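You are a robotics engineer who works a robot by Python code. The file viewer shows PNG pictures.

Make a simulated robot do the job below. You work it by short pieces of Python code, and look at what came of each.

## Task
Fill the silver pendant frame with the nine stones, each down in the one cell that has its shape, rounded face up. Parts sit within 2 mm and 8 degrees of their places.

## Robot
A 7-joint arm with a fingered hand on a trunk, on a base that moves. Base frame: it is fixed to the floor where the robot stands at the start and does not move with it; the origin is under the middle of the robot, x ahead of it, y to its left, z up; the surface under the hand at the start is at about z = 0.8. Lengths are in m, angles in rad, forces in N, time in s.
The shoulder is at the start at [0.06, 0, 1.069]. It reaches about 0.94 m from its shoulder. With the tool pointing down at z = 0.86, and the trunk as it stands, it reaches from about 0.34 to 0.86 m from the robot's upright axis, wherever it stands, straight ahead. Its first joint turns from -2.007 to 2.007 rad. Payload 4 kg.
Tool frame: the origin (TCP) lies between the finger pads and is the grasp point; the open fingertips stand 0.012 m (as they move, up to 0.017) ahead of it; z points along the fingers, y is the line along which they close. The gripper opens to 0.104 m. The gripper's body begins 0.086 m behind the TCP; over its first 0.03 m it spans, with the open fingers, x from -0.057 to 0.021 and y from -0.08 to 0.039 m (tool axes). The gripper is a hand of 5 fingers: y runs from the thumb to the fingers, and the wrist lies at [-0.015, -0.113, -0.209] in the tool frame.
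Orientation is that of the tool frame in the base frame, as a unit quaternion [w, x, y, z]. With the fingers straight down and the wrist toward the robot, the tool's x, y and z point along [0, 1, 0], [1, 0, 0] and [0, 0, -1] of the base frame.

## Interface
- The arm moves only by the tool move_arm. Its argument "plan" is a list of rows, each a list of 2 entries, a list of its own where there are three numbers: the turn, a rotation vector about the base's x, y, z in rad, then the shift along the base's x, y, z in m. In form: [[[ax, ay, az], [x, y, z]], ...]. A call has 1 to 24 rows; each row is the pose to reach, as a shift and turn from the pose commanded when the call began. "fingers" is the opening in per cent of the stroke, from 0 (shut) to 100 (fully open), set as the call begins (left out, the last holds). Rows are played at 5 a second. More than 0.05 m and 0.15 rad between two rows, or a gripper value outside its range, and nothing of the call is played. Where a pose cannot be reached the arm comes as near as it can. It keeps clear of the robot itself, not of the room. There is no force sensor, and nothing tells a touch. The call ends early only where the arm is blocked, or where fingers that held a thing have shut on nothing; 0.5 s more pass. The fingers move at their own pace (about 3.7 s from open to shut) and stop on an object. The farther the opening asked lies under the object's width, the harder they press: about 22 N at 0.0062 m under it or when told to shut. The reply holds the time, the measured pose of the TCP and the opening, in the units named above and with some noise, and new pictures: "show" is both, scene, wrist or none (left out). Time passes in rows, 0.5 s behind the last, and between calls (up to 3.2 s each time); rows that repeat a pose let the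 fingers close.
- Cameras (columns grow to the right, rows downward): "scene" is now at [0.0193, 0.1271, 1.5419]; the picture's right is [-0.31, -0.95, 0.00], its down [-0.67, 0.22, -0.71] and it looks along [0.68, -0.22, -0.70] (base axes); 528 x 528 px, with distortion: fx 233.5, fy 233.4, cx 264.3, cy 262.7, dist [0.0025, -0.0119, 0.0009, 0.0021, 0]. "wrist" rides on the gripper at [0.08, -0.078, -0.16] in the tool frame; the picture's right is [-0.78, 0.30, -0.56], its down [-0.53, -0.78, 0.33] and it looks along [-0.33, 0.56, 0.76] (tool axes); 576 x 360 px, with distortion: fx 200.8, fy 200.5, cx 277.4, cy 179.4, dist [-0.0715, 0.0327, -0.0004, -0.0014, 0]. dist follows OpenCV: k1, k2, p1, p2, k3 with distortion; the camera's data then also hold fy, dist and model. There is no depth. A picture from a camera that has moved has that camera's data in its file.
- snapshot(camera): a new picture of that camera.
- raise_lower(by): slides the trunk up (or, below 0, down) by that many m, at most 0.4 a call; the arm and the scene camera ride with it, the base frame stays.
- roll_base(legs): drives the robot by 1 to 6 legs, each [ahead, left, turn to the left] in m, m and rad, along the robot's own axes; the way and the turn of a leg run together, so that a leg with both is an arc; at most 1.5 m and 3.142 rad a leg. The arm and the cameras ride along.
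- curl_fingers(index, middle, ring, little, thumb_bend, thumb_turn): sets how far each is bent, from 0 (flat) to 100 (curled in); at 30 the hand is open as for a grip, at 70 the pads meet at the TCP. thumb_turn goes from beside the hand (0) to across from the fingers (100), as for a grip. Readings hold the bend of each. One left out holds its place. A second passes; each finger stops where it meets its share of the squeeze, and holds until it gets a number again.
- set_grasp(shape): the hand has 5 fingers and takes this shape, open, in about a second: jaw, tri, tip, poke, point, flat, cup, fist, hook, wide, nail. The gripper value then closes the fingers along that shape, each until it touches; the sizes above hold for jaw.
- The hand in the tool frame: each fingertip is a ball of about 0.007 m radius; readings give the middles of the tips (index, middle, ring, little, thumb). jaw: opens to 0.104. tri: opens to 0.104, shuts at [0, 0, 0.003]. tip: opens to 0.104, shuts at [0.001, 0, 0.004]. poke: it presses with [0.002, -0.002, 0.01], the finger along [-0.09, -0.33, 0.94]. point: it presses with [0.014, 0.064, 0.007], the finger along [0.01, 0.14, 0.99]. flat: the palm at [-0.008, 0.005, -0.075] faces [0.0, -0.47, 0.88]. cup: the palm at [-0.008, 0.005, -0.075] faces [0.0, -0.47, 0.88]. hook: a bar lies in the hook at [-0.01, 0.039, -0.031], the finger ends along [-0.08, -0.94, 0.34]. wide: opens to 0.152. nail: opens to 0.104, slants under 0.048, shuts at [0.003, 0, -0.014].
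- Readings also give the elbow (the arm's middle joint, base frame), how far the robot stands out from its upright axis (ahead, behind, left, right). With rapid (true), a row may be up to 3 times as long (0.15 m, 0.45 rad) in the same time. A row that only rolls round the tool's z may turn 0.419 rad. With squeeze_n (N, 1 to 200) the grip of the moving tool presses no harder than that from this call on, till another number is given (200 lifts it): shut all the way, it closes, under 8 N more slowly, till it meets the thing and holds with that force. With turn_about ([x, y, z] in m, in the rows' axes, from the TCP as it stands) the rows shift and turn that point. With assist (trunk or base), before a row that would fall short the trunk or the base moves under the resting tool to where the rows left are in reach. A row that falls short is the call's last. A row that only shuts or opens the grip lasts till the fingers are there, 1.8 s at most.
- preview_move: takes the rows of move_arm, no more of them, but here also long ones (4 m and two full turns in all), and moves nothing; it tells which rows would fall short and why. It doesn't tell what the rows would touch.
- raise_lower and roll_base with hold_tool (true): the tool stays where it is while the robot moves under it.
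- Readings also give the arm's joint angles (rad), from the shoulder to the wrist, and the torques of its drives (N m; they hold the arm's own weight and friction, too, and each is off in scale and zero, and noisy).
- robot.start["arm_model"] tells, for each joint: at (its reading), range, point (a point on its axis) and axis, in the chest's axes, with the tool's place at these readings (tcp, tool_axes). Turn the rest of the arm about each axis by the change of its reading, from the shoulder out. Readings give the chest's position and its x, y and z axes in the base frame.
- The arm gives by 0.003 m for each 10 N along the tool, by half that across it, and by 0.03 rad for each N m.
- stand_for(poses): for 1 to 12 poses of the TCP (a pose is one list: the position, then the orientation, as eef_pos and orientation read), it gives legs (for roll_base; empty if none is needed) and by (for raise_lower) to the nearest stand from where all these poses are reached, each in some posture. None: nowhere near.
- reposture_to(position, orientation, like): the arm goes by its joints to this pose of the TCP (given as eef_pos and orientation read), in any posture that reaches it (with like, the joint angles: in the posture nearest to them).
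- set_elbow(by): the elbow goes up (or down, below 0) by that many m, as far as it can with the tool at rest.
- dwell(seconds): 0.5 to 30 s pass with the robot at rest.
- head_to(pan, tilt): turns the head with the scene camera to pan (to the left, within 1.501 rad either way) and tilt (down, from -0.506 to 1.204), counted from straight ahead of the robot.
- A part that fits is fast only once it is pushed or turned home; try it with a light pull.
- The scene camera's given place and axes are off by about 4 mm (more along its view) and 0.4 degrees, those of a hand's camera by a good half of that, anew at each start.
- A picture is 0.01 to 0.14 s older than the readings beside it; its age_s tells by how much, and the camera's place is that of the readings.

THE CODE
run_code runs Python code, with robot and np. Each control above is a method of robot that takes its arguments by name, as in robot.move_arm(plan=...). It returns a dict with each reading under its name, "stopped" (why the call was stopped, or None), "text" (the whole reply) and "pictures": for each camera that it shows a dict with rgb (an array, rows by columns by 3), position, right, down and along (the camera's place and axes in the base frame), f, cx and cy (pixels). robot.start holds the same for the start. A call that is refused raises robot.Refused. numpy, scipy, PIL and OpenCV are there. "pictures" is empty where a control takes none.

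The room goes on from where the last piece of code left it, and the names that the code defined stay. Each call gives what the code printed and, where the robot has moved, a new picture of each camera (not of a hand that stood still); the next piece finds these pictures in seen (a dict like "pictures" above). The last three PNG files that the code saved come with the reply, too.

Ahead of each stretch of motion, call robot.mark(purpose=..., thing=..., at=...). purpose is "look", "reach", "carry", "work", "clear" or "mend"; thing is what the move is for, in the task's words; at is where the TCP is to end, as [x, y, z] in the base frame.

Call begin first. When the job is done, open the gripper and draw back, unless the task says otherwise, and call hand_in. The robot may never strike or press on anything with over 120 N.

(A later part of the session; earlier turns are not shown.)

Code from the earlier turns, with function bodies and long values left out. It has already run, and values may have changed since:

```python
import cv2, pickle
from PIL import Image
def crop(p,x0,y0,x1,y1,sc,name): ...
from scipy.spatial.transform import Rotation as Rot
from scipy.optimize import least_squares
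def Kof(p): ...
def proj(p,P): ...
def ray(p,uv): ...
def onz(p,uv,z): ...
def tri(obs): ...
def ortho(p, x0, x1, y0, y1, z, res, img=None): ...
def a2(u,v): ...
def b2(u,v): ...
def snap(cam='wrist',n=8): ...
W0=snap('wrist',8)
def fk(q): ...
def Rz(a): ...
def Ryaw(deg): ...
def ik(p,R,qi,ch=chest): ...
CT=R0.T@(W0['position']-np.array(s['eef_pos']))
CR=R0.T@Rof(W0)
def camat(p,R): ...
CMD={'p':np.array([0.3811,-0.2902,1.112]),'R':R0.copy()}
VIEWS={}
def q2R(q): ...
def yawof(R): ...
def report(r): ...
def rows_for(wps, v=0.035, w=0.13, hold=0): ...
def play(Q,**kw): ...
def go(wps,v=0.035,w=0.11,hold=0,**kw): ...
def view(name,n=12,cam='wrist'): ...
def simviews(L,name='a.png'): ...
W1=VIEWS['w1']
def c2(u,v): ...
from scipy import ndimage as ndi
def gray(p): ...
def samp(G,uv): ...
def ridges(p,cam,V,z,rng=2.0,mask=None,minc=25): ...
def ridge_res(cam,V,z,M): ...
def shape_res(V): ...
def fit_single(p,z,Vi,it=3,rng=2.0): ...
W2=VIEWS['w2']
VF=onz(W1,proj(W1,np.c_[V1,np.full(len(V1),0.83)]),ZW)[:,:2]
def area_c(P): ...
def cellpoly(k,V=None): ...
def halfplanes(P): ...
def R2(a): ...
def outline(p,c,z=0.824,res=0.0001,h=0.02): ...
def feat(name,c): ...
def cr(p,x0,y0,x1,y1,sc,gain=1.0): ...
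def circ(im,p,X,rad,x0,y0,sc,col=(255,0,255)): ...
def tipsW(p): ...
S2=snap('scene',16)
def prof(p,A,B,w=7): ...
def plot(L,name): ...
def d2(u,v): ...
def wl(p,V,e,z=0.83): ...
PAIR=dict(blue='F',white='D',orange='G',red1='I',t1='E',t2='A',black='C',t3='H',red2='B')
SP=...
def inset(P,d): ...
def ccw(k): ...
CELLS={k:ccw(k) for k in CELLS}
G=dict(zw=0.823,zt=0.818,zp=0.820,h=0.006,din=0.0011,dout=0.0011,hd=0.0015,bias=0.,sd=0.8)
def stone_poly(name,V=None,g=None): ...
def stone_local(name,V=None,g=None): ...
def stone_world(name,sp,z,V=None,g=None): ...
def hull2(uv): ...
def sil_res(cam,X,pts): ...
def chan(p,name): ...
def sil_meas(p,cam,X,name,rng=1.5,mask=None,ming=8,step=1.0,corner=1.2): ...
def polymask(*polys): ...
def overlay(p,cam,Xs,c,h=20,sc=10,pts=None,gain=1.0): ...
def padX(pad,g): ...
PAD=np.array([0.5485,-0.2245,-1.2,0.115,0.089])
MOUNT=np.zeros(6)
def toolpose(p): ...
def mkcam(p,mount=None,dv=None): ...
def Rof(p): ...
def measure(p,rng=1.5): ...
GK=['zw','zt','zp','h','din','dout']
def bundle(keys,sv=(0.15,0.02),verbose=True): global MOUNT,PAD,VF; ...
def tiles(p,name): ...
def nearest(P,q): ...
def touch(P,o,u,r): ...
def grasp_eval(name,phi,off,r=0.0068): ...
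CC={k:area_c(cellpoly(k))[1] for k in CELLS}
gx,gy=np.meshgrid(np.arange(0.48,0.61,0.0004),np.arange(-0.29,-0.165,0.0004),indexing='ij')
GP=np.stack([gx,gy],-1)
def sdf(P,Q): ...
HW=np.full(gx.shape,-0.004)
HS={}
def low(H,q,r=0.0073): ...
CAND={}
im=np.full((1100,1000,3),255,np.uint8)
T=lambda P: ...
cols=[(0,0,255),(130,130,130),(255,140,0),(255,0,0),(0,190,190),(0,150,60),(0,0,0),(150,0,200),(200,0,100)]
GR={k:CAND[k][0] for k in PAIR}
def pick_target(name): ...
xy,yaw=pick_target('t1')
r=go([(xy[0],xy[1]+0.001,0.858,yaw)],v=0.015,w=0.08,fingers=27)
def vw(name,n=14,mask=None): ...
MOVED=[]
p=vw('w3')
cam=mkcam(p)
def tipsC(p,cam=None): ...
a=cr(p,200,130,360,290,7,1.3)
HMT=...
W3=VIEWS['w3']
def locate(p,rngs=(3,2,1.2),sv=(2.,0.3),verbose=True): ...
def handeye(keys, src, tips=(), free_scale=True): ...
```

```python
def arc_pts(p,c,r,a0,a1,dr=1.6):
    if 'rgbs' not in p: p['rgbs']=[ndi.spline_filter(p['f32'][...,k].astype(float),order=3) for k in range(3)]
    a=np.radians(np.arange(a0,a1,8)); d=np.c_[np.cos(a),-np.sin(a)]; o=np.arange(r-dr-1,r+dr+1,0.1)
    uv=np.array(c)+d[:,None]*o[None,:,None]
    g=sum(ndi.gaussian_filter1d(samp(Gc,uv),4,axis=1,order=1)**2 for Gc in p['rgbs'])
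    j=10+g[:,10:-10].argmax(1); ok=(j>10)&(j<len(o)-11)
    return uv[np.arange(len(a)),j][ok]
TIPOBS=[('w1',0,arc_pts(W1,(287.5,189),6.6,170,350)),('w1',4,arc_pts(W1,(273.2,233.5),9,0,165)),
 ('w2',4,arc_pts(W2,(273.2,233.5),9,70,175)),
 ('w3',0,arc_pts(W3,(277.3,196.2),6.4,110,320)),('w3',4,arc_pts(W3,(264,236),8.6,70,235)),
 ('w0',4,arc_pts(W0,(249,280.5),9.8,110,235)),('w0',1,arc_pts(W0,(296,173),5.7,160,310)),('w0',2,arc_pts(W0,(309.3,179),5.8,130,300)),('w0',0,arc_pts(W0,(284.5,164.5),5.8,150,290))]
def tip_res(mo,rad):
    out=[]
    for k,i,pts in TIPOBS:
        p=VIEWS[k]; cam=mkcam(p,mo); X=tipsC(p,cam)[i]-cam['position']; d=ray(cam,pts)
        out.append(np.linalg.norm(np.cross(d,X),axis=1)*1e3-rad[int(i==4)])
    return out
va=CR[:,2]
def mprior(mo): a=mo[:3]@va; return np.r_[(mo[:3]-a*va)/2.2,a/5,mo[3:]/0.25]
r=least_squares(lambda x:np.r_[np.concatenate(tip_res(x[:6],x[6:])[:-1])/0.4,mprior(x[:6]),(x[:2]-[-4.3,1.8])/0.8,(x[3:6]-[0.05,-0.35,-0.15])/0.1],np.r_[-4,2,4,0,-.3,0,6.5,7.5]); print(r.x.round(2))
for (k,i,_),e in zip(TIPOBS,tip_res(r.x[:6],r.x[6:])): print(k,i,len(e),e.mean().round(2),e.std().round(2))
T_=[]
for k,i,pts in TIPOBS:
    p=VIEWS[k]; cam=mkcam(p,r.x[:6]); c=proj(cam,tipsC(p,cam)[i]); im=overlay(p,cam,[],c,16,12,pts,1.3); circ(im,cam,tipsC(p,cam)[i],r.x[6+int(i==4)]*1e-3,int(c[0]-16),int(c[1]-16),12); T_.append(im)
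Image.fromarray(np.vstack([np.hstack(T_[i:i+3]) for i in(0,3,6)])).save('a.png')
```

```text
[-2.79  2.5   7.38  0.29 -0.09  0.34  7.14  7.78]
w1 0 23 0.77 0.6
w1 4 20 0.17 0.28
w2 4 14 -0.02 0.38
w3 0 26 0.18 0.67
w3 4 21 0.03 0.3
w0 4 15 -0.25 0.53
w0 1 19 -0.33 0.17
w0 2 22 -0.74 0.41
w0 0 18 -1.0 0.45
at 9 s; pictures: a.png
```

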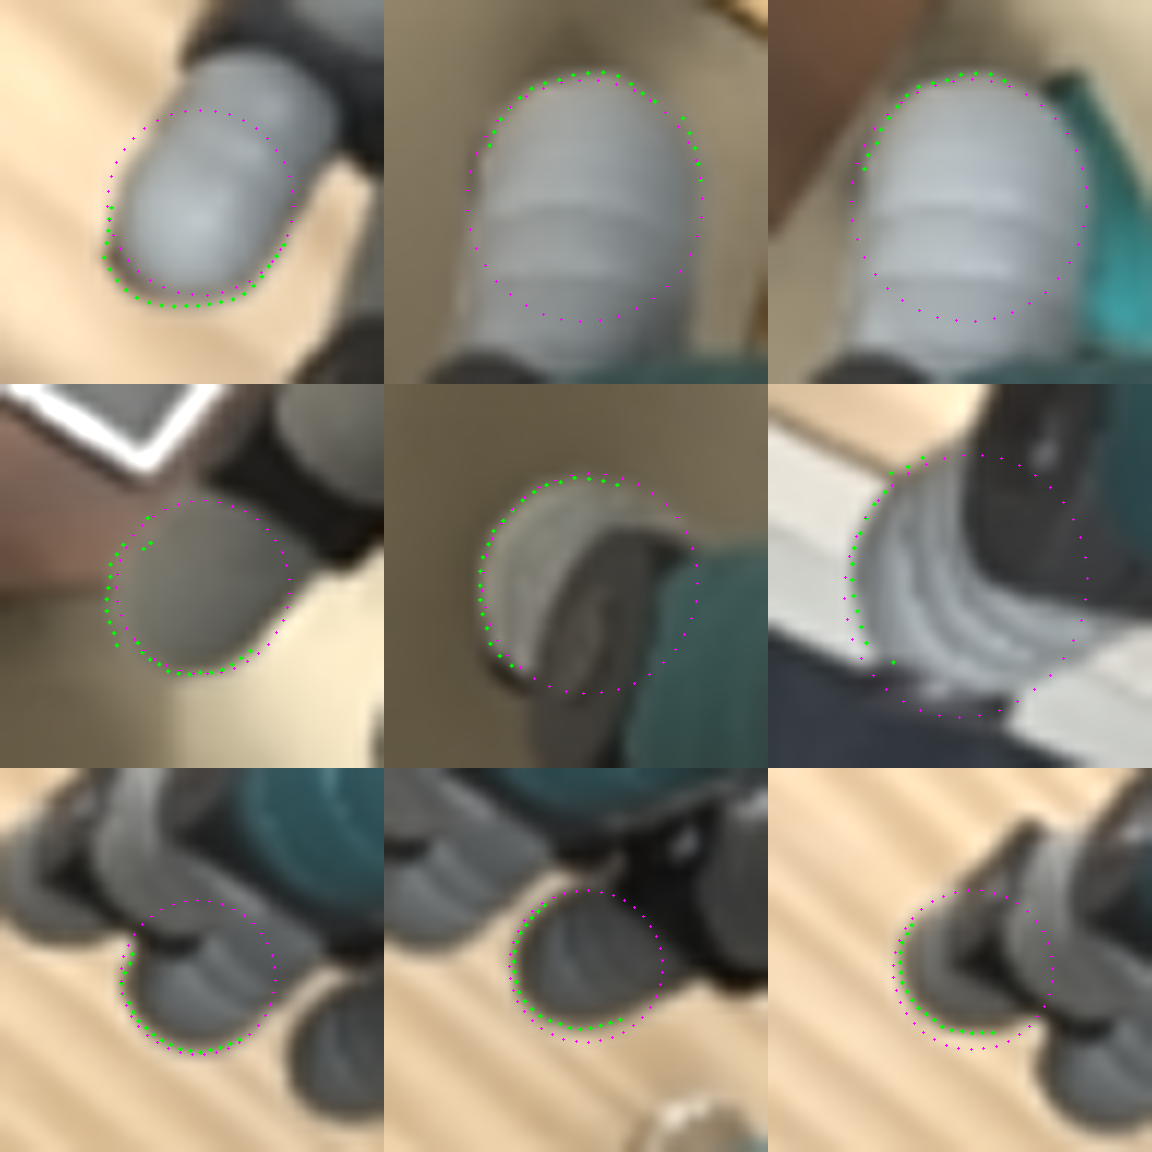

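```python
TIPOBS[0]=('w1',0,arc_pts(W1,(287.5,189),6.6,275,350)); TIPOBS[3]=('w3',0,arc_pts(W3,(277.3,196.2),6.4,235,320))
INTR=np.zeros(5)  # f %, aspect %, cx, cy, k1*100
def mkcam(p,mount=None,dv=None,intr=None):
    mount=MOUNT if mount is None else mount; dv=p.get('dv',np.zeros(6)) if dv is None else dv; k=INTR if intr is None else intr
    if 'tp' not in p: p['tp']=toolpose(p)
    t,Rt=p['tp']; c=dict(f=p['f']*(1+k[0]/100),fy=p['fy']*(1+(k[0]+k[1])/100),cx=p['cx']+k[2],cy=p['cy']+k[3],dist=p['dist']+np.array([k[4]/100,0,0,0,0]))
    Rt=Rot.from_rotvec(np.radians(dv[3:])).as_matrix()@Rt; t=t+dv[:3]*1e-3
    c['position']=t+Rt@(CT+mount[:3]*1e-3); M=Rt@Rot.from_rotvec(np.radians(mount[3:])).as_matrix()@CR
    c['right'],c['down'],c['along']=M.T; c['M']=M; c['t']=t; c['Rt']=Rt; return c
def tip_res(mo,rad,intr=None):
    out=[]
    for k,i,pts in TIPOBS:
        p=VIEWS[k]; cam=mkcam(p,mo,None,intr); X=tipsC(p,cam)[i]-cam['position']; d=ray(cam,pts)
        out.append(np.linalg.norm(np.cross(d,X),axis=1)*1e3-rad[int(i==4)])
    return out
RAD=np.array([6.8,7.6]); NAMES=list(PAIR); COLS=['blue','white','orange','red','t','black']; CB={c:0.1 for c in COLS}
from scipy.sparse import lil_matrix
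def bundle(keys,sv=(0.5,0.12),verbose=True,si=(0.5,0.1,1,1,0.3)):
    global VF,PAD,MOUNT,INTR,RAD
    names=NAMES
    x0=np.r_[VF.ravel()*1e3,PAD*[1e3,1e3,1,1e3,1e3],MOUNT,[G[k]*1e3 for k in GK],G['bias'],np.ravel([SP0[k]*[1e3,1e3,1] for k in names]),INTR,RAD,[CB[c] for c in COLS],np.ravel([VIEWS[k].get('dv',np.zeros(6)) for k in keys])]
    NG=104
    def un(x):
        V=x[:46].reshape(-1,2)*1e-3; pad=x[46:51]*[1e-3,1e-3,1,1e-3,1e-3]; mo=x[51:57]; g=dict(G); g.update(zip(GK,x[57:63]*1e-3)); g['bias']=x[63]
        sp={k:x[64+3*i:67+3*i]*[1e-3,1e-3,1] for i,k in enumerate(names)}; dv=x[NG:].reshape(-1,6); return V,pad,mo,g,sp,dv,x[91:96],x[96:98],dict(zip(COLS,x[98:104]))
    own=[]
    def f(x,rep=False):
        V,pad,mo,g,sp,dv,intr,rad,cb=un(x); XS={k:stone_world(k,sp[k],g['zt'],V,g) for k in names}; XP=padX(pad,g); r=[]
        for k,d in zip(keys,dv):
            p=VIEWS[k]; cam=mkcam(p,mo,d,intr); w=p.get('w',1)
            a=ridge_res(cam,V,g['zw'],p['mr']); b=sil_res(cam,XP,p['mp'])-g['bias']; c={n:sil_res(cam,XS[n],m)-cb[n.rstrip('123')] for n,m in p['ms'].items() if len(m)}
            e=np.concatenate([w*a/0.2,w*b/0.4]+[w*v/(0.8 if n=='white' else 0.4) for n,v in c.items()])
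            r.append(np.r_[np.sign(e)*np.sqrt(np.log1p(e*e)),d[:3]/sv[0],d[3:]/sv[1]])
            if rep: print(k,'dv',d.round(2),'read-cam',np.round((p['read']['eef_pos']-p['tp'][0])*1e3,1),'ridge',len(a),np.median(np.abs(a)).round(2) if len(a) else 0,'pad',len(b),np.median(abs(b)).round(2) if len(b) else 0,{n:float(np.median(abs(v)).round(2)) for n,v in c.items()})
        if not own: own.extend(np.concatenate([np.full(len(e),i) for i,e in enumerate(r)]))
        return np.r_[np.concatenate(r),shape_res(V),mprior(mo),np.concatenate(tip_res(mo,rad,intr))/1.2,(rad-[6.8,7.6])/0.5,intr/np.array(si),g['bias']/0.2,x[98:104]/0.25,(x-x0)[:NG]*0.01]
    def jac(x):
        f0=f(x); J=np.zeros((len(f0),len(x))); o=np.array(own)
        for i in range(NG): y=x.copy(); y[i]+=1e-3; J[:,i]=(f(y)-f0)/1e-3
        for j in range(6):
            y=x.copy(); y[NG+j::6]+=1e-4; d=(f(y)-f0)/1e-4; J[np.arange(len(o)),NG+6*o+j]=d[:len(o)]
        return J
    r=least_squares(f,x0,jac,max_nfev=10)
    VF,PAD,MOUNT,g,sp,dv,INTR,RAD,cb=un(r.x); G.update(g); SP0.update(sp); CB.update(cb)
    for k,d in zip(keys,dv): VIEWS[k]['dv']=d
    CC.update({k:area_c(cellpoly(k))[1] for k in CELLS})
    if verbose:
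        f(r.x,True); sd=np.sqrt(np.diag(np.linalg.inv(r.jac.T@r.jac)))
        print('mount',MOUNT.round(2),sd[51:57].round(2),'intr',INTR.round(2),sd[91:96].round(2),'rad',RAD.round(2),'cb',r.x[98:104].round(2)); print({k:round(float(v),5) for k,v in G.items()},sd[57:64].round(2)); print('pad',PAD.round(4),'cost',r.cost); print({k:v.round(4).tolist() for k,v in SP0.items()})
        print('tips',[float(e.mean().round(2)) for e in tip_res(MOUNT,RAD)])
SP0=SP
for it in range(2):
    for k in VIEWS: measure(VIEWS[k],1.2)
    bundle(list(VIEWS),verbose=it==1)
cam=mkcam(W3); xy,yaw=pick_target('t1'); print(xy,yaw,cam['t'],CMD)
```

```text
w0 dv [ 0.23  0.17  0.1   0.04 -0.06  0.06] read-cam [0. 0. 0.] ridge 341 0.06 pad 47 0.15 {'blue': 0.07, 'white': 0.23, 'orange': 0.09, 'red1': 0.1, 't1': 0.3, 't2': 0.21, 'black': 0.2, 't3': 0.25, 'red2': 0.07}
w1 dv [-0.32 -0.79 -0.88 -0.02 -0.1  -0.05] read-cam [-0.2 -0.1  0.5] ridge 344 0.06 pad 131 0.11 {'blue': 0.07, 'white': 0.11, 'orange': 0.17, 't1': 0.1, 't2': 0.05, 'black': 0.13, 't3': 0.26, 'red2': 0.08}
w2 dv [ 0.78  0.32  0.2  -0.11 -0.03 -0.01] read-cam [ 2.1 -0.3  1. ] ridge 326 0.04 pad 73 0.08 {'blue': 0.07, 'white': 0.16, 'orange': 0.08, 'red1': 0.06, 't1': 0.18, 't2': 0.08, 'black': 0.18, 'red2': 0.22}
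w3 dv [-0.49  0.54  0.64 -0.07  0.04  0.08] read-cam [1.4 0.4 0.1] ridge 329 0.05 pad 64 0.16 {'blue': 0.08, 'white': 0.15, 'orange': 0.12, 'red1': 0.06, 't1': 0.29, 'red2': 0.07}
mount [-3.02  2.88  8.76  0.61 -0.01  0.26] [0.58 0.5  0.92 0.13 0.11 0.15] intr [-0.18  0.04 -1.13  0.52  0.26] [0.25 0.09 0.52 0.33 0.17] rad [6.96 7.73] cb [-0.01 -0.14  0.06  0.04  0.22 -0.22]
{'zw': 0.8172, 'zt': 0.8115, 'zp': 0.81277, 'h': 0.0065, 'din': 0.00111, 'dout': 0.00165, 'hd': 0.0015, 'bias': 0.25897, 'sd': 0.8} [0.97 0.99 1.   0.18 0.05 0.08 0.1 ]
pad [ 0.5497 -0.2286 -1.5611  0.1148  0.0895] cost 225.26226520881357
{'blue': [0.5713, -0.109, -87.5218], 'white': [0.5704, -0.1502, -73.9327], 'orange': [0.5298, -0.0976, 91.3931], 'red1': [0.4357, -0.1093, 62.9873], 't1': [0.4675, -0.1887, -151.5265], 't2': [0.4445, -0.2408, 65.6576], 'black': [0.4525, -0.2986, -77.7509], 't3': [0.5141, -0.2998, 86.8643], 'red2': [0.5722, -0.2897, 106.0371]}
tips [0.69, 0.1, 0.01, 0.39, 0.09, -0.21, 0.21, -0.27, -0.46]
[ 0.46823673 -0.1893129 ] -39.52646117659347 [ 0.46663471 -0.18738661  0.85954021] {'p': array([ 0.46655958, -0.18891086,  0.858     ]), 'R': array([[ 0.63632913,  0.77141768,  0.        ],
       [ 0.77141768, -0.63632913,  0.        ],
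       [ 0.        ,  0.        , -1.        ]]), 'yaw': -39.51863308240604}
at 9 s; pictures: none, as the robot has not moved
```

```python
r=go([(0.4678,-0.1902,0.829,yaw)],v=0.008)
def hand_img(p,name='a.png',extra=[],box=(215,150,335,270),sc=9,gain=1.3,stones=None):
    cam=mkcam(p); im=cr(p,*box,sc,gain); x0,y0=box[:2]
    T=lambda uv:np.round(((uv-[x0,y0]+.5)*sc-.5)*16).astype(np.int32)
    for X in extra: cv2.polylines(im,[T(hull2(proj(cam,X)))],True,(255,255,0),1,cv2.LINE_AA,4)
    tp=tipsC(p,cam); circ(im,cam,tp[0],RAD[0]*1e-3,x0,y0,sc); circ(im,cam,tp[4],RAD[1]*1e-3,x0,y0,sc)
    Image.fromarray(im).save(name); return im
p=vw('w4',mask=HMT); p['stones']=['blue','white','orange','red1','t1','red2']; locate(p,sv=(0.7,0.15))
cam=mkcam(p); print(cam['t'],yawof(cam['Rt']))
hand_img(p,extra=[stone_world('t1',SP['t1'],G['zt'])]);
```

```text
t 10.7 stopped None pos [0.4695, -0.1902, 0.8308] err mm [1.7 0.  1.8] rot err deg [ 0.15 -0.05  0.09] w 0.0277
  bend [58.0, 93.0, 95.0, 96.0, 59.0, 100.0] tips [[0.0005, 0.0216, 0.0039], [-0.0094, -0.0037, -0.0472], [-0.0254, -0.0068, -0.0565], [-0.035, -0.0086, -0.0615], [0.0005, -0.0218, 0.0025]] 
  q [0.668, 0.613, 0.311, 2.133, 0.935, -0.384, -0.782] tau [-0.15, -13.13, 0.99, -3.81, -0.16, -0.62, 0.04] chest [0.0011, -0.0001, 1.0689] base [-0.0001, -0.0015, 0.005]
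settled err mm [1.71 0.99 1.39] deg [ 0.13 -0.28 -0.03]
dv [-0.88 -0.48  0.43 -0.02  0.13  0.1 ] n 303 693 ridge 0.048 cost 0.38
[ 0.46862746 -0.18969732  0.8308176 ] -39.46121483170234
at 11 s; pictures: scene, wrist, a.png
```

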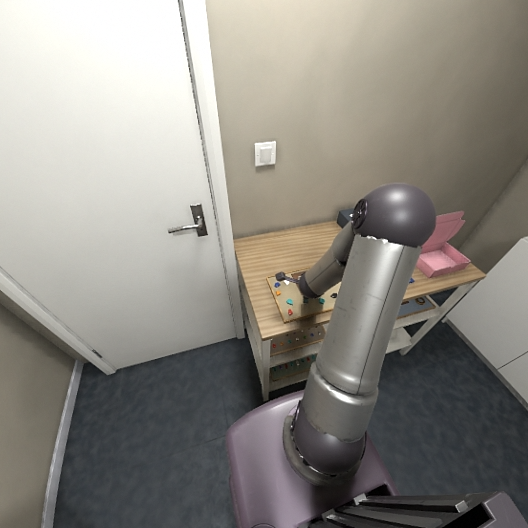

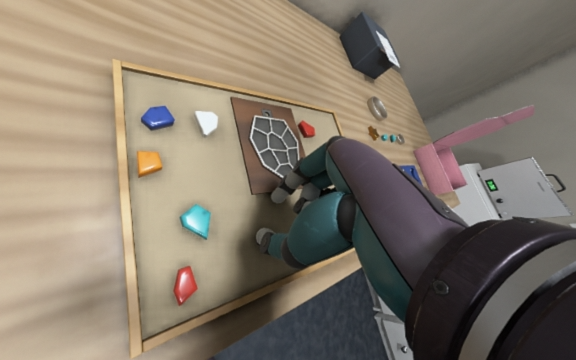

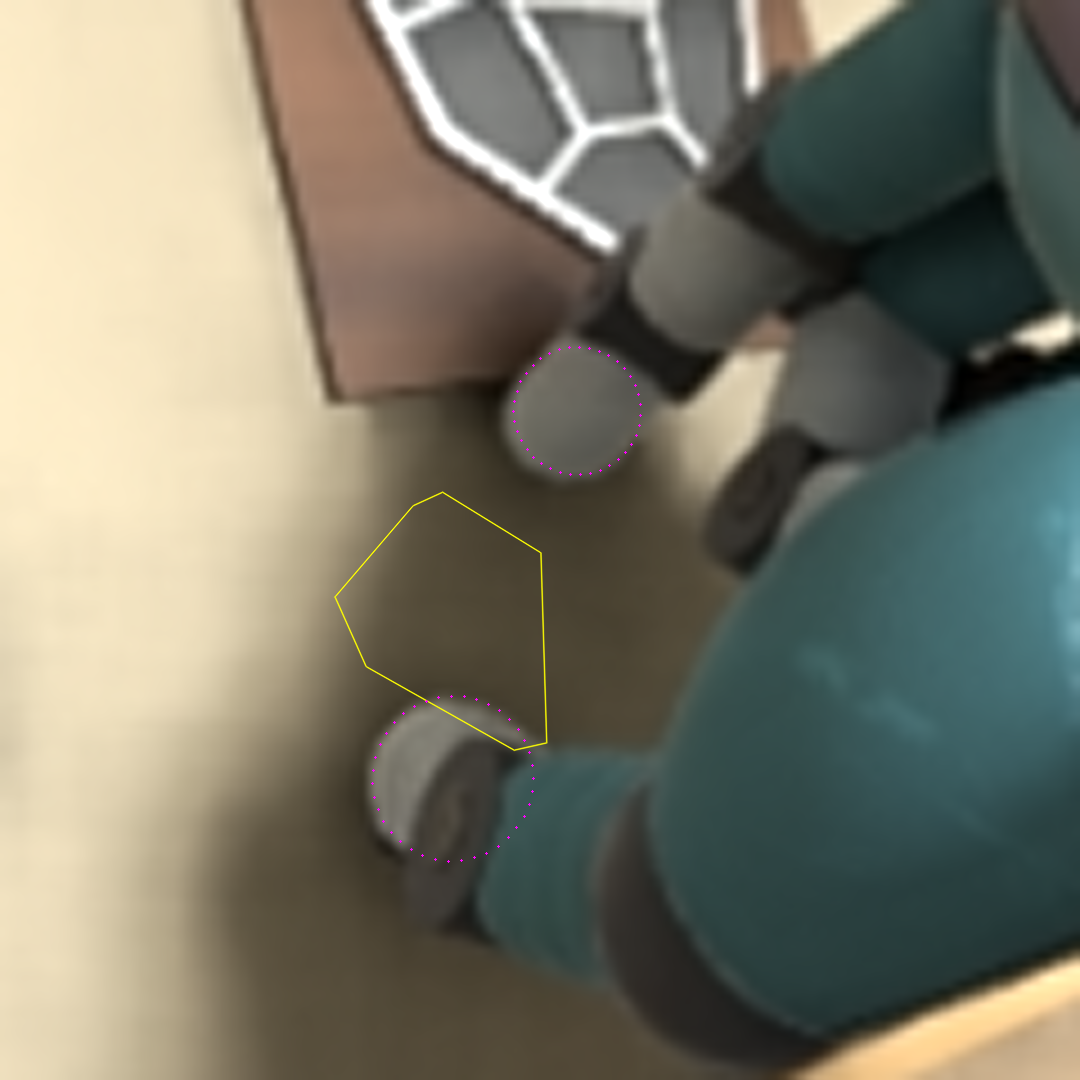

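```python
W4=VIEWS['w4']; S4=snap('scene',12)
Image.fromarray(np.vstack([np.hstack([ortho(q,0.39,0.63,-0.38,-0.06,0.828,0.0005) for q in(S2,S4)]),np.hstack([ortho(mkcam(q),0.39,0.63,-0.38,-0.06,0.815,0.0005,img=q['rgb']) for q in(W2,W3)])])).save('a.png')
SP={k:v.copy() for k,v in SP0.items()}; MOVED=['t1']
for q in(W3,W4): q['stones'].remove('t1'); locate(q,sv=(0.7,0.15))
def fit_stone(name,views,sp,z=None,rngs=(3,2,1.2,1.0),ch=None,freez=False):
    z=G['zt'] if z is None else z; x=np.r_[sp[0]*1e3,sp[1]*1e3,sp[2],0]; x0=x.copy(); cams=[mkcam(p) for p in views]; ch=ch or name
    X=lambda x:stone_world(name,x[:3]*[1e-3,1e-3,1],z+x[3]*1e-3)
    for rng in rngs:
        M=[sil_meas(p,c,X(x),ch,rng,p.get('mask'),ming=4) for p,c in zip(views,cams)]
        res=lambda x:np.concatenate([sil_res(c,X(x),m) for c,m in zip(cams,M)])-CB.get(ch.rstrip('123'),0)
        r=least_squares(lambda x:np.r_[res(x)/0.25,(x-x0)[:3]*0.05,x[3]*(0.1 if freez else 100)],x,loss='cauchy' if rng<1.5 else 'soft_l1'); x=r.x
    e=res(x); print(name,'fit',x.round(2),'n',[len(m) for m in M],'mad',np.median(abs(e)).round(2),'mean',e.mean().round(2))
    return x[:3]*[1e-3,1e-3,1],M
c=onz(mkcam(W4),[[196.5,220.5]],G['zt']+0.005)[0,:2]
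cc=dict(mkcam(W4)); cc['f32']=W4['f32']
im,ang,rr,pr=outline(cc,c,G['zt']+0.004); f=feat('t1',pr)/(pr.sum(-1)+60); P=c+np.c_[np.cos(ang),np.sin(ang)]*(rr[(-ndi.gaussian_filter1d(f,3,axis=1,order=1)).argmax(1)]*1e-4)[:,None]; c=area_c(P)[1]
res=[]
for k in CELLS:
    C=cellpoly(k); C=C-area_c(C)[1]; n,o=halfplanes(C)
    for mir in(1,-1):
        sc=[np.std((((P-c)*[1,mir])@R2(a).T@n.T-o).max(1)) for a in np.radians(np.arange(-180,180,2))]; res.append((round(min(sc)*1e3,2),k,mir,-180+2*int(np.argmin(sc))))
res.sort(); print(c,res[:4])
SP['t1'],M=fit_stone('t1',[W3,W4],np.r_[c,-res[0][3]])
cam=mkcam(W4); Image.fromarray(overlay(W4,cam,[stone_world('t1',SP['t1'],G['zt'])],(197,221),28,12,M[1])).save('b.png')
```

```text
dv [-0.54  0.56  0.86 -0.01  0.06  0.1 ] n 329 673 ridge 0.051 cost 0.37
dv [-0.88 -0.48  0.43 -0.02  0.13  0.1 ] n 303 693 ridge 0.048 cost 0.38
[ 0.47877406 -0.12585615] [(np.float64(0.22), 'E', 1, 154), (np.float64(0.58), 'G', 1, -140), (np.float64(0.73), 'D', 1, 44), (np.float64(0.85), 'E', -1, -176)]
t1 fit [ 478.53 -125.48 -153.6    -0.  ] n [76, 87] mad 0.15 mean -0.13
at 11 s; pictures: a.png, b.png
```

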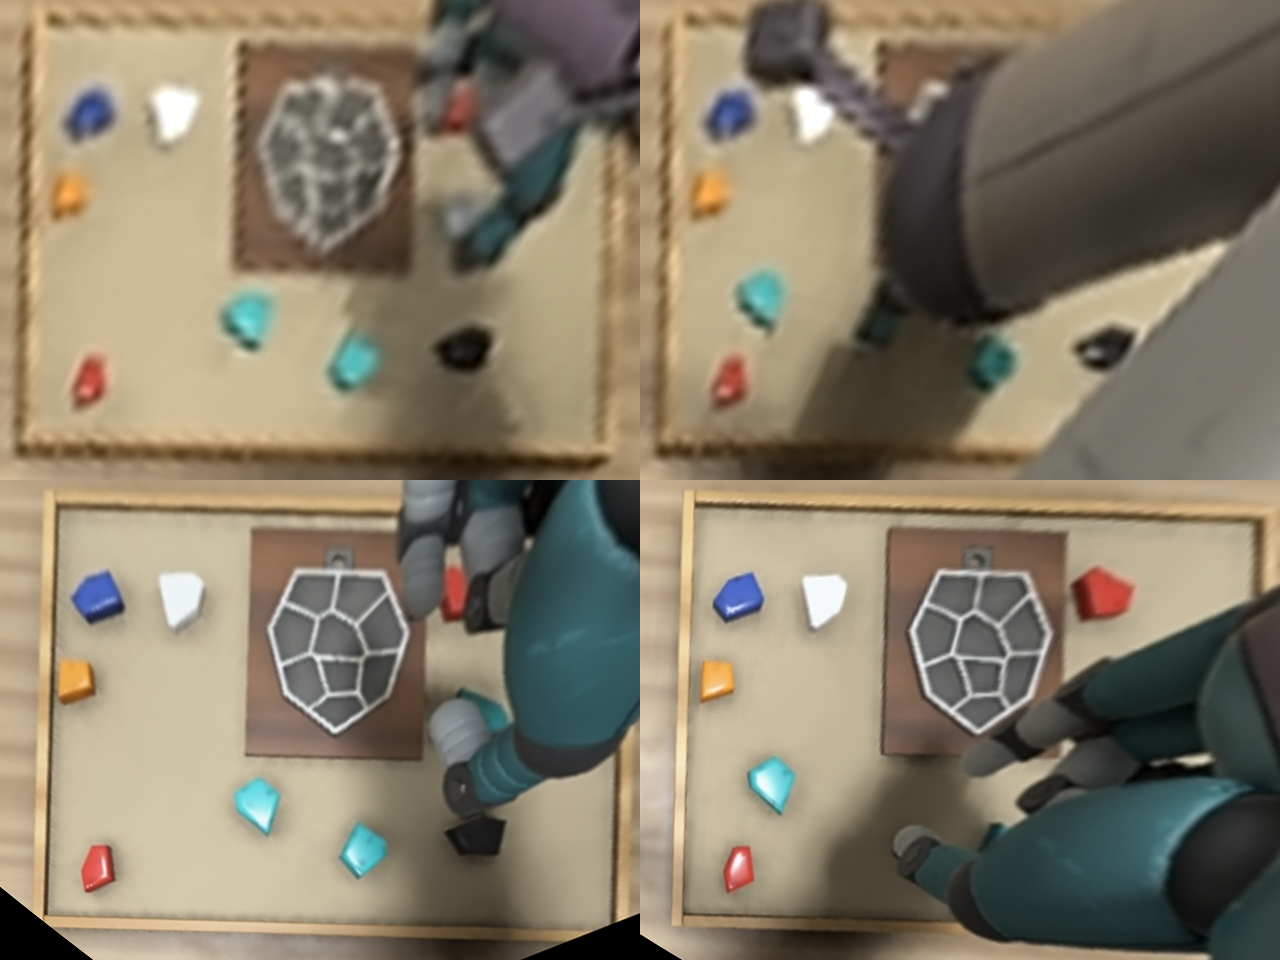

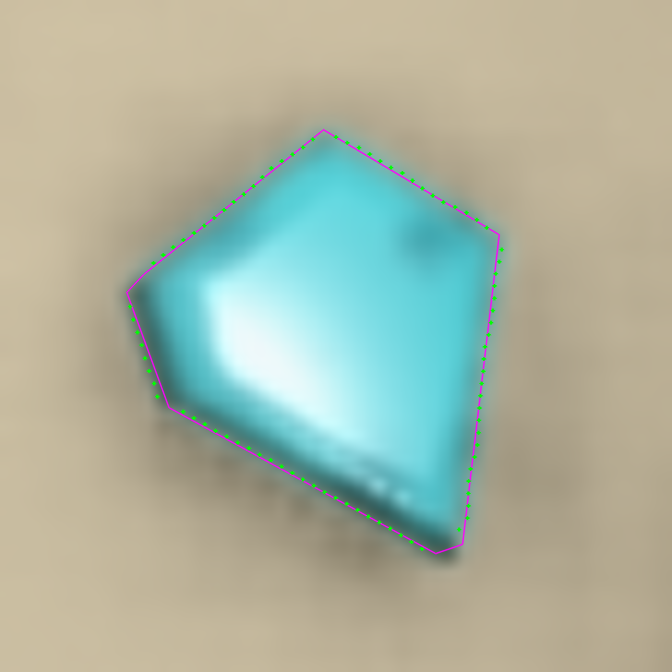

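```python
xy,yaw=pick_target('t1'); print(xy,yaw)
robot.mark(purpose='reach',thing='turquoise stone for the right cell',at=[xy[0],xy[1],0.823])
tg=xy-[0.0006,0.0006]
r=go([(0.469,-0.183,0.841,CMD['yaw']),(tg[0],tg[1],0.841,yaw,0.02),(tg[0],tg[1],0.826,yaw,0.006)],v=0.012)
p=vw('w5',mask=HMT); locate(p,sv=(0.7,0.15))
cam=mkcam(p); print(cam['t'],yawof(cam['Rt']))
fit_stone('t1',[p],SP['t1'],ch='xt')
hand_img(p,extra=[stone_world('t1',SP['t1'],G['zt'])]);
```

```text
[ 0.47926813 -0.12613458] -41.597284829338946
t 13.3 stopped None pos [0.4783, -0.1267, 0.8271] err mm [-0.4  0.   1.1] rot err deg [ 0.26 -0.01  0.01] w 0.0277
  bend [58.0, 93.0, 95.0, 96.0, 59.0, 100.0] tips [[0.0005, 0.0216, 0.0039], [-0.0094, -0.0037, -0.0472], [-0.0254, -0.0068, -0.0565], [-0.035, -0.0086, -0.0615], [0.0005, -0.0218, 0.0025]] 
  q [0.463, 0.611, 0.307, 2.157, 1.134, -0.494, -0.763] tau [0.68, -12.79, 0.61, -3.6, -0.25, -0.58, 0.05] chest [0.0012, 0.0002, 1.0689] base [-0.0001, -0.0015, 0.005]
settled err mm [0.14 2.13 0.76] deg [ 0.08 -0.11  0.08]
dv [-0.45 -0.64  1.15  0.01 -0.17 -0.06] n 143 367 ridge 0.082 cost 0.63
[ 0.47835855 -0.12524542  0.82790528] -41.5785455538631
t1 fit [ 478.26 -125.29 -155.25   -0.  ] n [47] mad 0.05 mean -0.08
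at 13 s; pictures: scene, wrist, a.png
```

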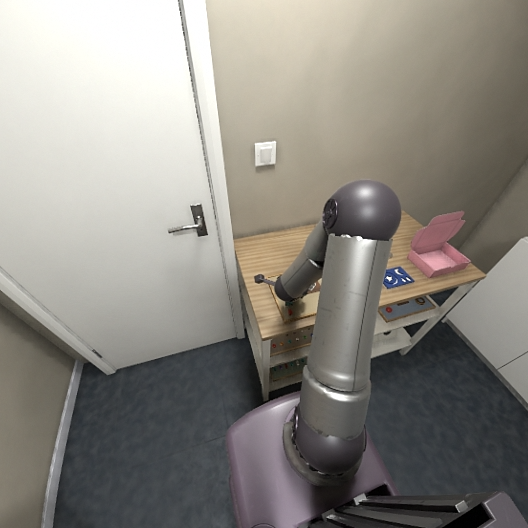

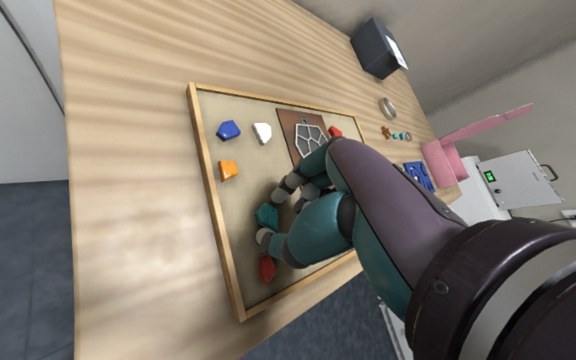

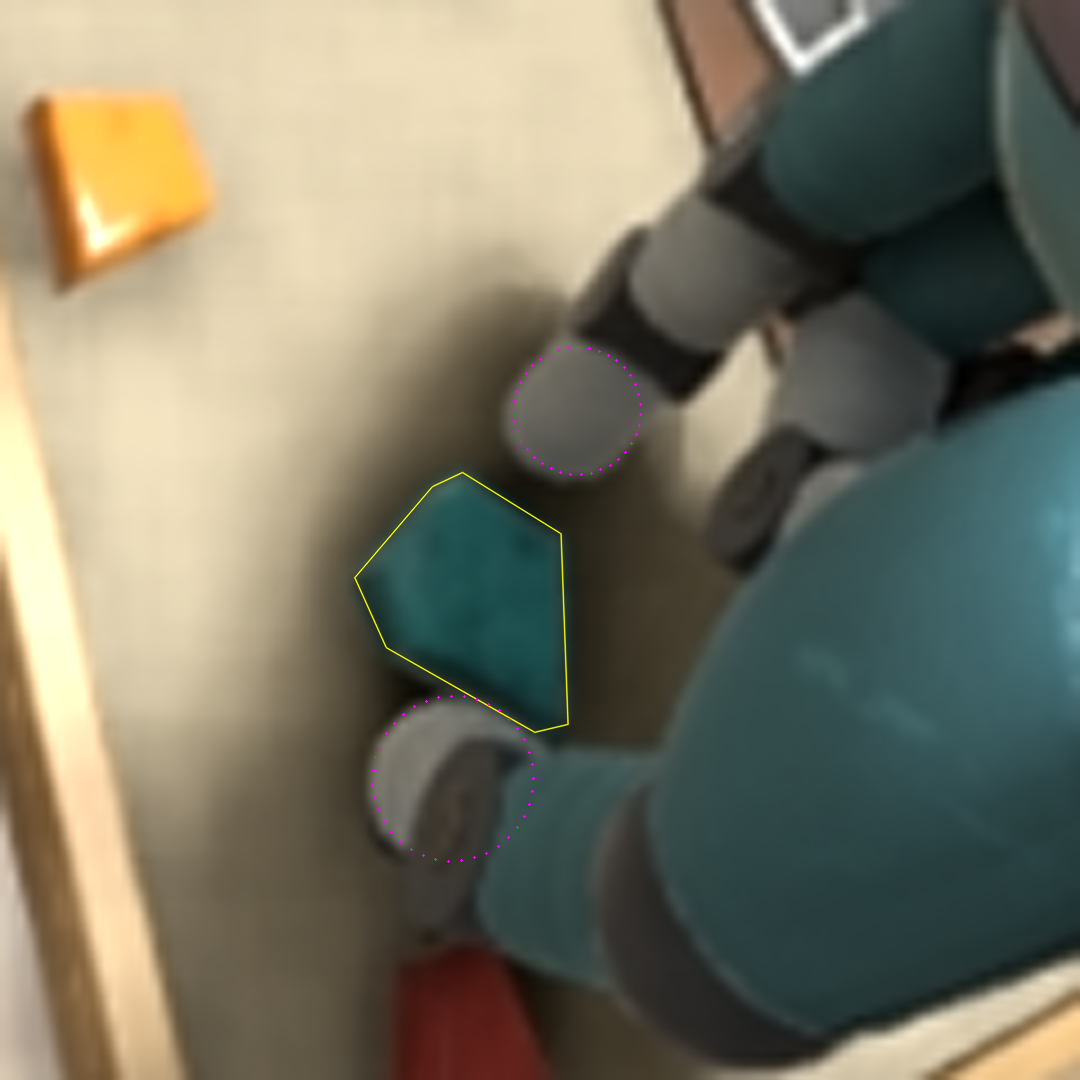

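```python
c=CMD['p']
r=go([(c[0]+0.0006,c[1]-0.0007,0.8198,yaw)],v=0.003)
def look(name,n=20,mask=None,sv=(1.0,0.15)):
    p=vw(name,n,HMT if mask is None else mask); locate(p,sv=sv); cam=mkcam(p)
    print('vision tcp',cam['t'].round(4),'err',np.round((cam['t']-CMD['p'])*1e3,2),'rot',np.round(np.degrees(Rot.from_matrix(cam['Rt']@CMD['R'].T).as_rotvec()),2)); return p
p=look('w6')
fit_stone('t1',[p],SP['t1'],ch='xt')
hand_img(p,extra=[stone_world('t1',SP['t1'],G['zt'])]);
```

```text
t 14.3 stopped None pos [0.4807, -0.1274, 0.8239] err mm [1.4 0.  4.1] rot err deg [-0.22 -0.35 -0.25] w 0.028
  bend [59.0, 93.0, 95.0, 96.0, 59.0, 100.0] tips [[0.0005, 0.0212, 0.0033], [-0.0094, -0.0037, -0.0472], [-0.0254, -0.0068, -0.0565], [-0.035, -0.0086, -0.0615], [0.0005, -0.0218, 0.0025]] 
  q [0.485, 0.632, 0.33, 2.155, 1.107, -0.517, -0.745] tau [0.29, -10.38, 0.46, -1.65, 0.11, 0.1, -0.1] chest [0.0006, 0.0003, 1.0693] base [-0.0001, -0.0015, 0.005]
settled err mm [ 0.95 -0.99  3.83] deg [-0.1  -0.3   0.01]
dv [-1.45  1.63  1.5   0.07 -0.11 -0.03] n 146 382 ridge 0.077 cost 0.5
vision tcp [ 0.4788 -0.1268  0.8251] err [-0.5   0.64  5.33] rot [-0.04 -0.41 -0.03]
t1 fit [ 478.03 -125.48 -154.46   -0.  ] n [45] mad 0.06 mean -0.07
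at 14 s; pictures: scene, wrist, a.png
```

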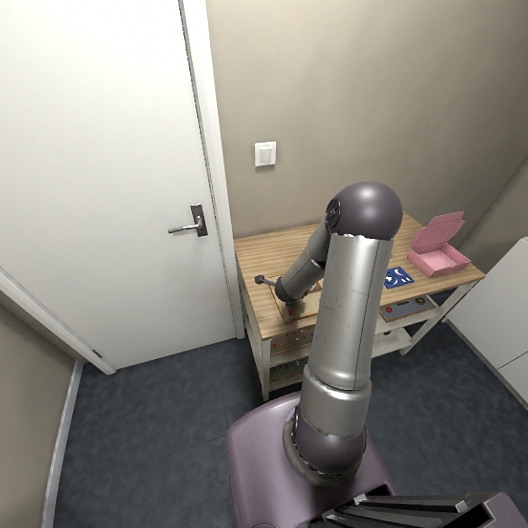

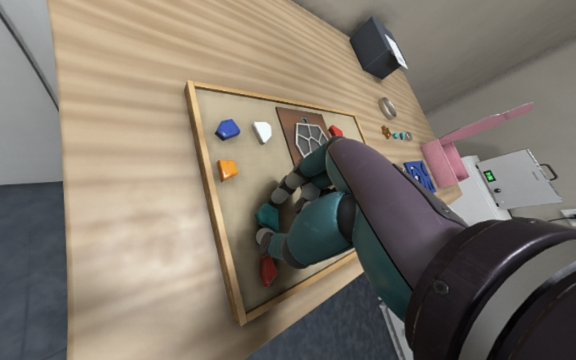

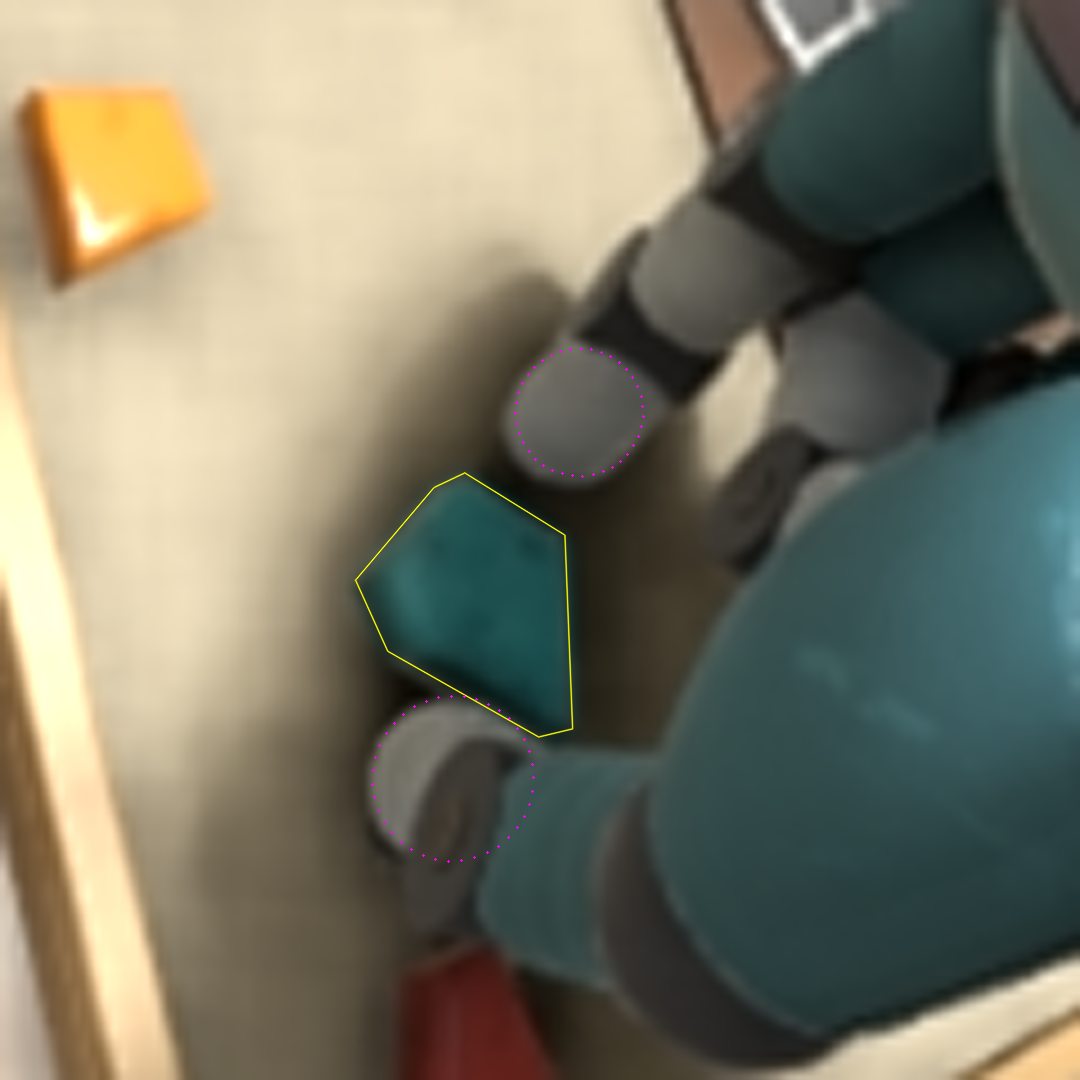

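```python
c=CMD['p']
r=go([(c[0],c[1],0.8243,yaw)],v=0.005,hold=5,fingers=0,squeeze_n=5)
p=look('w7')
sp,M=fit_stone('t1',[p],SP['t1'],ch='xt')
hand_img(p,extra=[stone_world('t1',sp,G['zt'])]);
```

```text
t 16.1 stopped None pos [0.4789, -0.1266, 0.8271] err mm [-0.4  0.8  2.8] rot err deg [ 0.15 -0.06  0.01] w 0.0105
  bend [66.0, 98.0, 100.0, 100.0, 65.0, 100.0] tips [[0.0016, 0.0111, 0.0045], [-0.009, -0.0033, -0.0555], [-0.0247, -0.0075, -0.0631], [-0.037, -0.007, -0.0678], [-0.0001, -0.0148, 0.0034]] 
  q [0.482, 0.618, 0.326, 2.157, 1.131, -0.504, -0.766] tau [0.28, -12.06, 0.61, -2.86, -0.1, -0.26, 0.04] chest [0.0009, 0.0002, 1.0692] base [-0.0001, -0.0015, 0.005]
settled err mm [-1.07  0.76  2.75] deg [-0.02 -0.18  0.07]
dv [-0.05  0.59  0.74  0.11 -0.06 -0.  ] n 143 376 ridge 0.075 cost 0.53
vision tcp [ 0.4782 -0.1261  0.8278] err [-1.11  1.35  3.49] rot [ 0.1  -0.24  0.07]
t1 fit [ 477.51 -124.67 -152.9    -0.  ] n [36] mad 0.04 mean -0.04
at 16 s; pictures: scene, wrist, a.png
```

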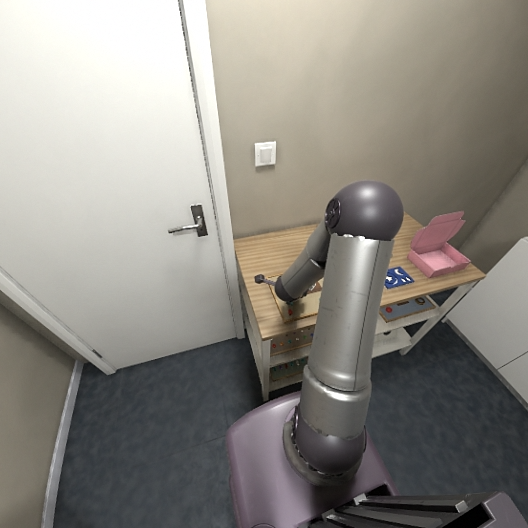

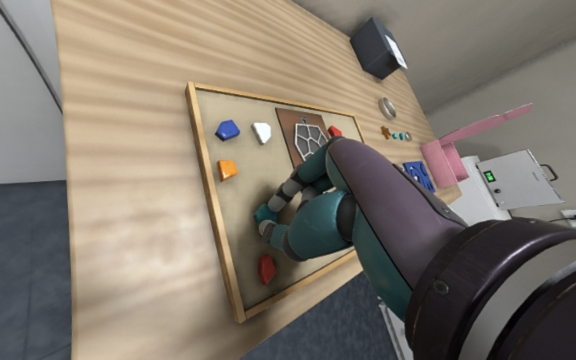

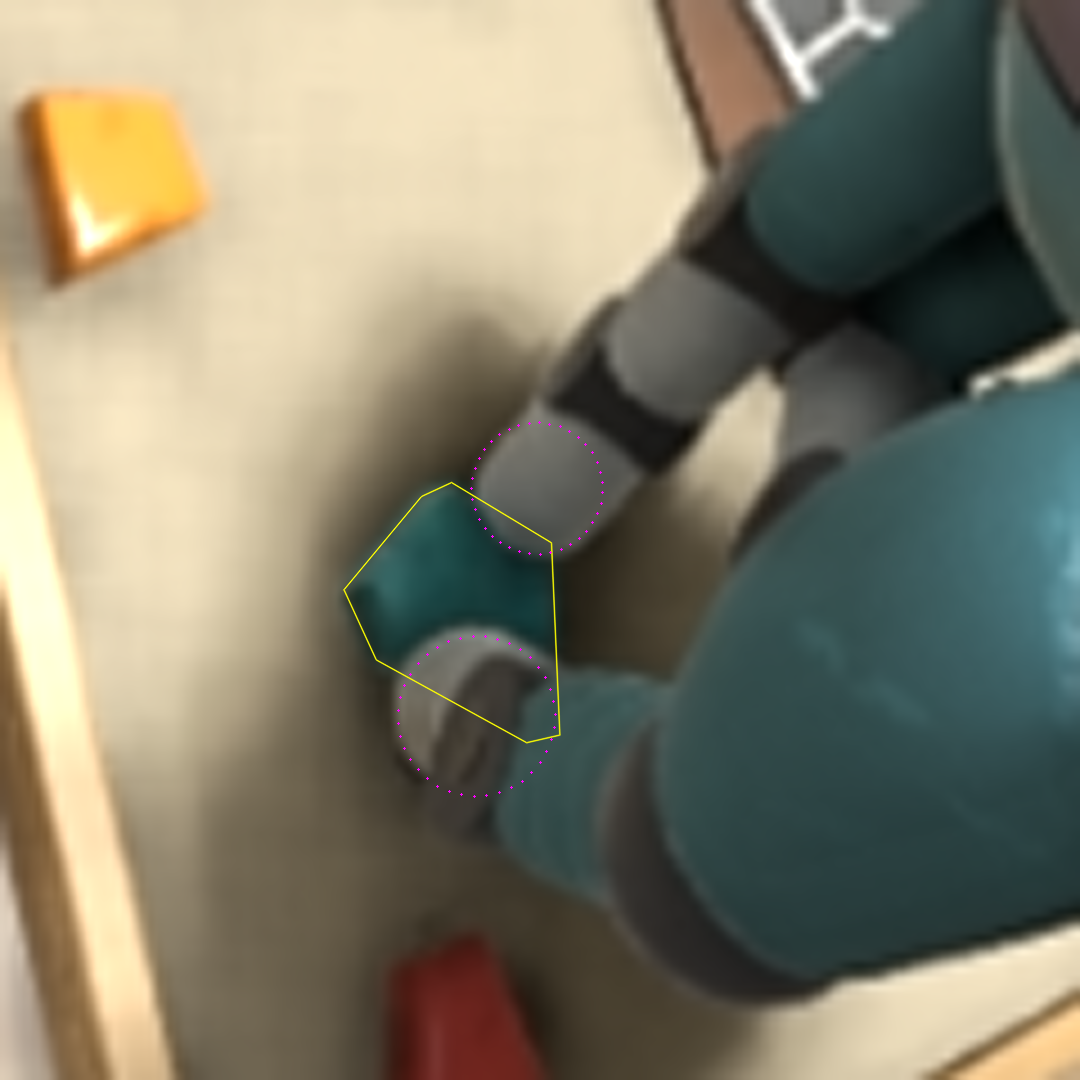

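```python
def on_toolx(p,uv,x):
    cam=mkcam(p); d=cam['Rt'].T@ray(cam,uv)[0]; o=cam['Rt'].T@(cam['position']-cam['t']); return np.round((o+d*(x-o[0])/d[0])*1e3,1)
h9=lambda u,v:np.array([215+(u+.5)/9-.5,150+(v+.5)/9-.5]); h8=lambda u,v:np.array([240+(u+.5)/8-.5,140+(v+.5)/8-.5])
W5=VIEWS['w5']
print('tip: idx',on_toolx(W5,h9(575,415),0),'DIP',on_toolx(W5,h9(640,345),0),'PIP',on_toolx(W5,h9(775,205),0),'thumb disc',on_toolx(W5,h9(455,818),0.008))
print('nail: idx',on_toolx(W1,h8(383,392),0.0025),'DIP',on_toolx(W1,h8(455,280),0.002),'PIP',on_toolx(W1,h8(565,140),0.001),'thumb disc',on_toolx(W1,h8(180,955),0.010),'thumb',on_toolx(W1,h8(270,765),0.0025))
print('jaw: thumb disc',on_toolx(W0,[230+25.2,245+24],0.008))
def gam(im): return (255*(im/255.)**0.55).astype(np.uint8)
Image.fromarray(np.hstack([gam(cr(VIEWS[k],245,175,295,255,10,1.5)) for k in('w5','w6','w7')])).save('a.png')
```

```text
tip: idx [ 0.  21.6  5. ] DIP [ 0.  27.9 -4.2] PIP [  0.   39.2 -22.7] thumb disc [  8.  -31.1 -15.6]
nail: idx [  2.5  22.4 -12.8] DIP [  2.   36.3 -19.9] PIP [  1.   52.5 -32.8] thumb disc [ 10.  -46.3 -24.4] thumb [  2.5 -24.1 -15.2]
jaw: thumb disc [  8.  -52.6 -15.7]
at 16 s; pictures: a.png
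```

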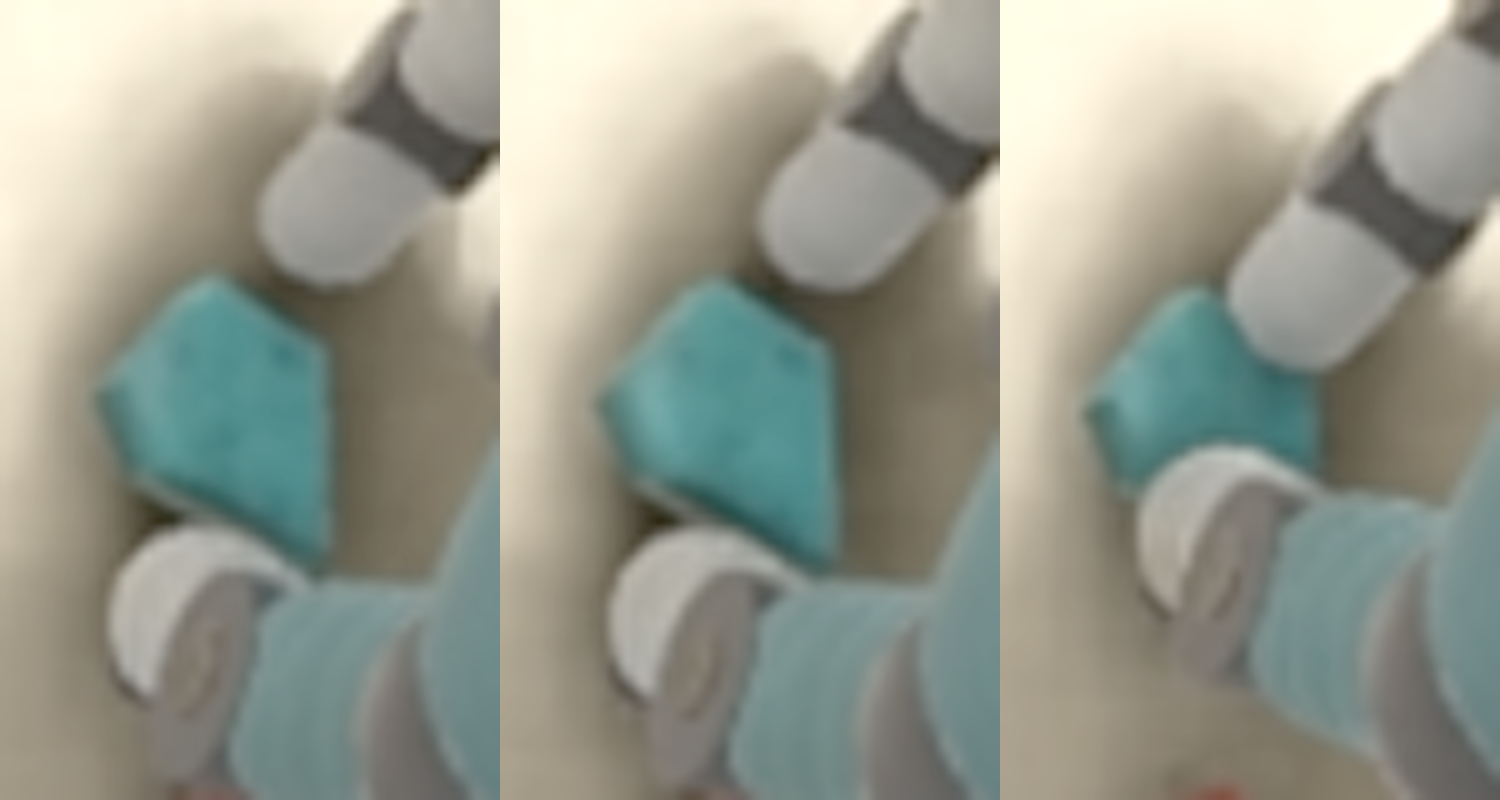

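```python
c=CMD['p']
robot.mark(purpose='carry',thing='turquoise stone for the right cell',at=[c[0],c[1],0.830])
r=go([(c[0],c[1],0.830,yaw)],v=0.002)
p=look('w8')
sp,M=fit_stone('t1',[p],sp,ch='xt')
hand_img(p,extra=[stone_world('t1',sp,G['zt'])]);
```

```text
t 17.1 stopped None pos [0.4807, -0.1277, 0.8312] err mm [ 1.4 -0.3  1.2] rot err deg [0.   0.   0.12] w 0.0083
  bend [71.0, 100.0, 100.0, 100.0, 66.0, 100.0] tips [[0.0016, 0.0056, 0.0027], [-0.0081, -0.0027, -0.0562], [-0.0252, -0.0055, -0.0635], [-0.037, -0.0062, -0.0699], [0.0011, -0.0093, 0.002]] 
  q [0.476, 0.604, 0.321, 2.154, 1.157, -0.492, -0.792] tau [0.62, -13.4, 0.13, -3.94, -0.13, -0.41, -0.03] chest [0.0011, 0.0002, 1.0692] base [-0.0001, -0.0015, 0.005]
settled err mm [-0.27 -0.66  1.7 ] deg [ 0.05 -0.01 -0.05]
dv [ 0.24  1.79  0.03  0.11 -0.17  0.08] n 142 372 ridge 0.065 cost 0.54
vision tcp [ 0.4792 -0.1263  0.8317] err [-0.03  1.13  1.74] rot [ 0.16 -0.18  0.04]
t1 fit [ 477.53 -124.74 -150.26   -0.  ] n [25] mad 0.07 mean -0.05
at 17 s; pictures: scene, wrist, a.png
```

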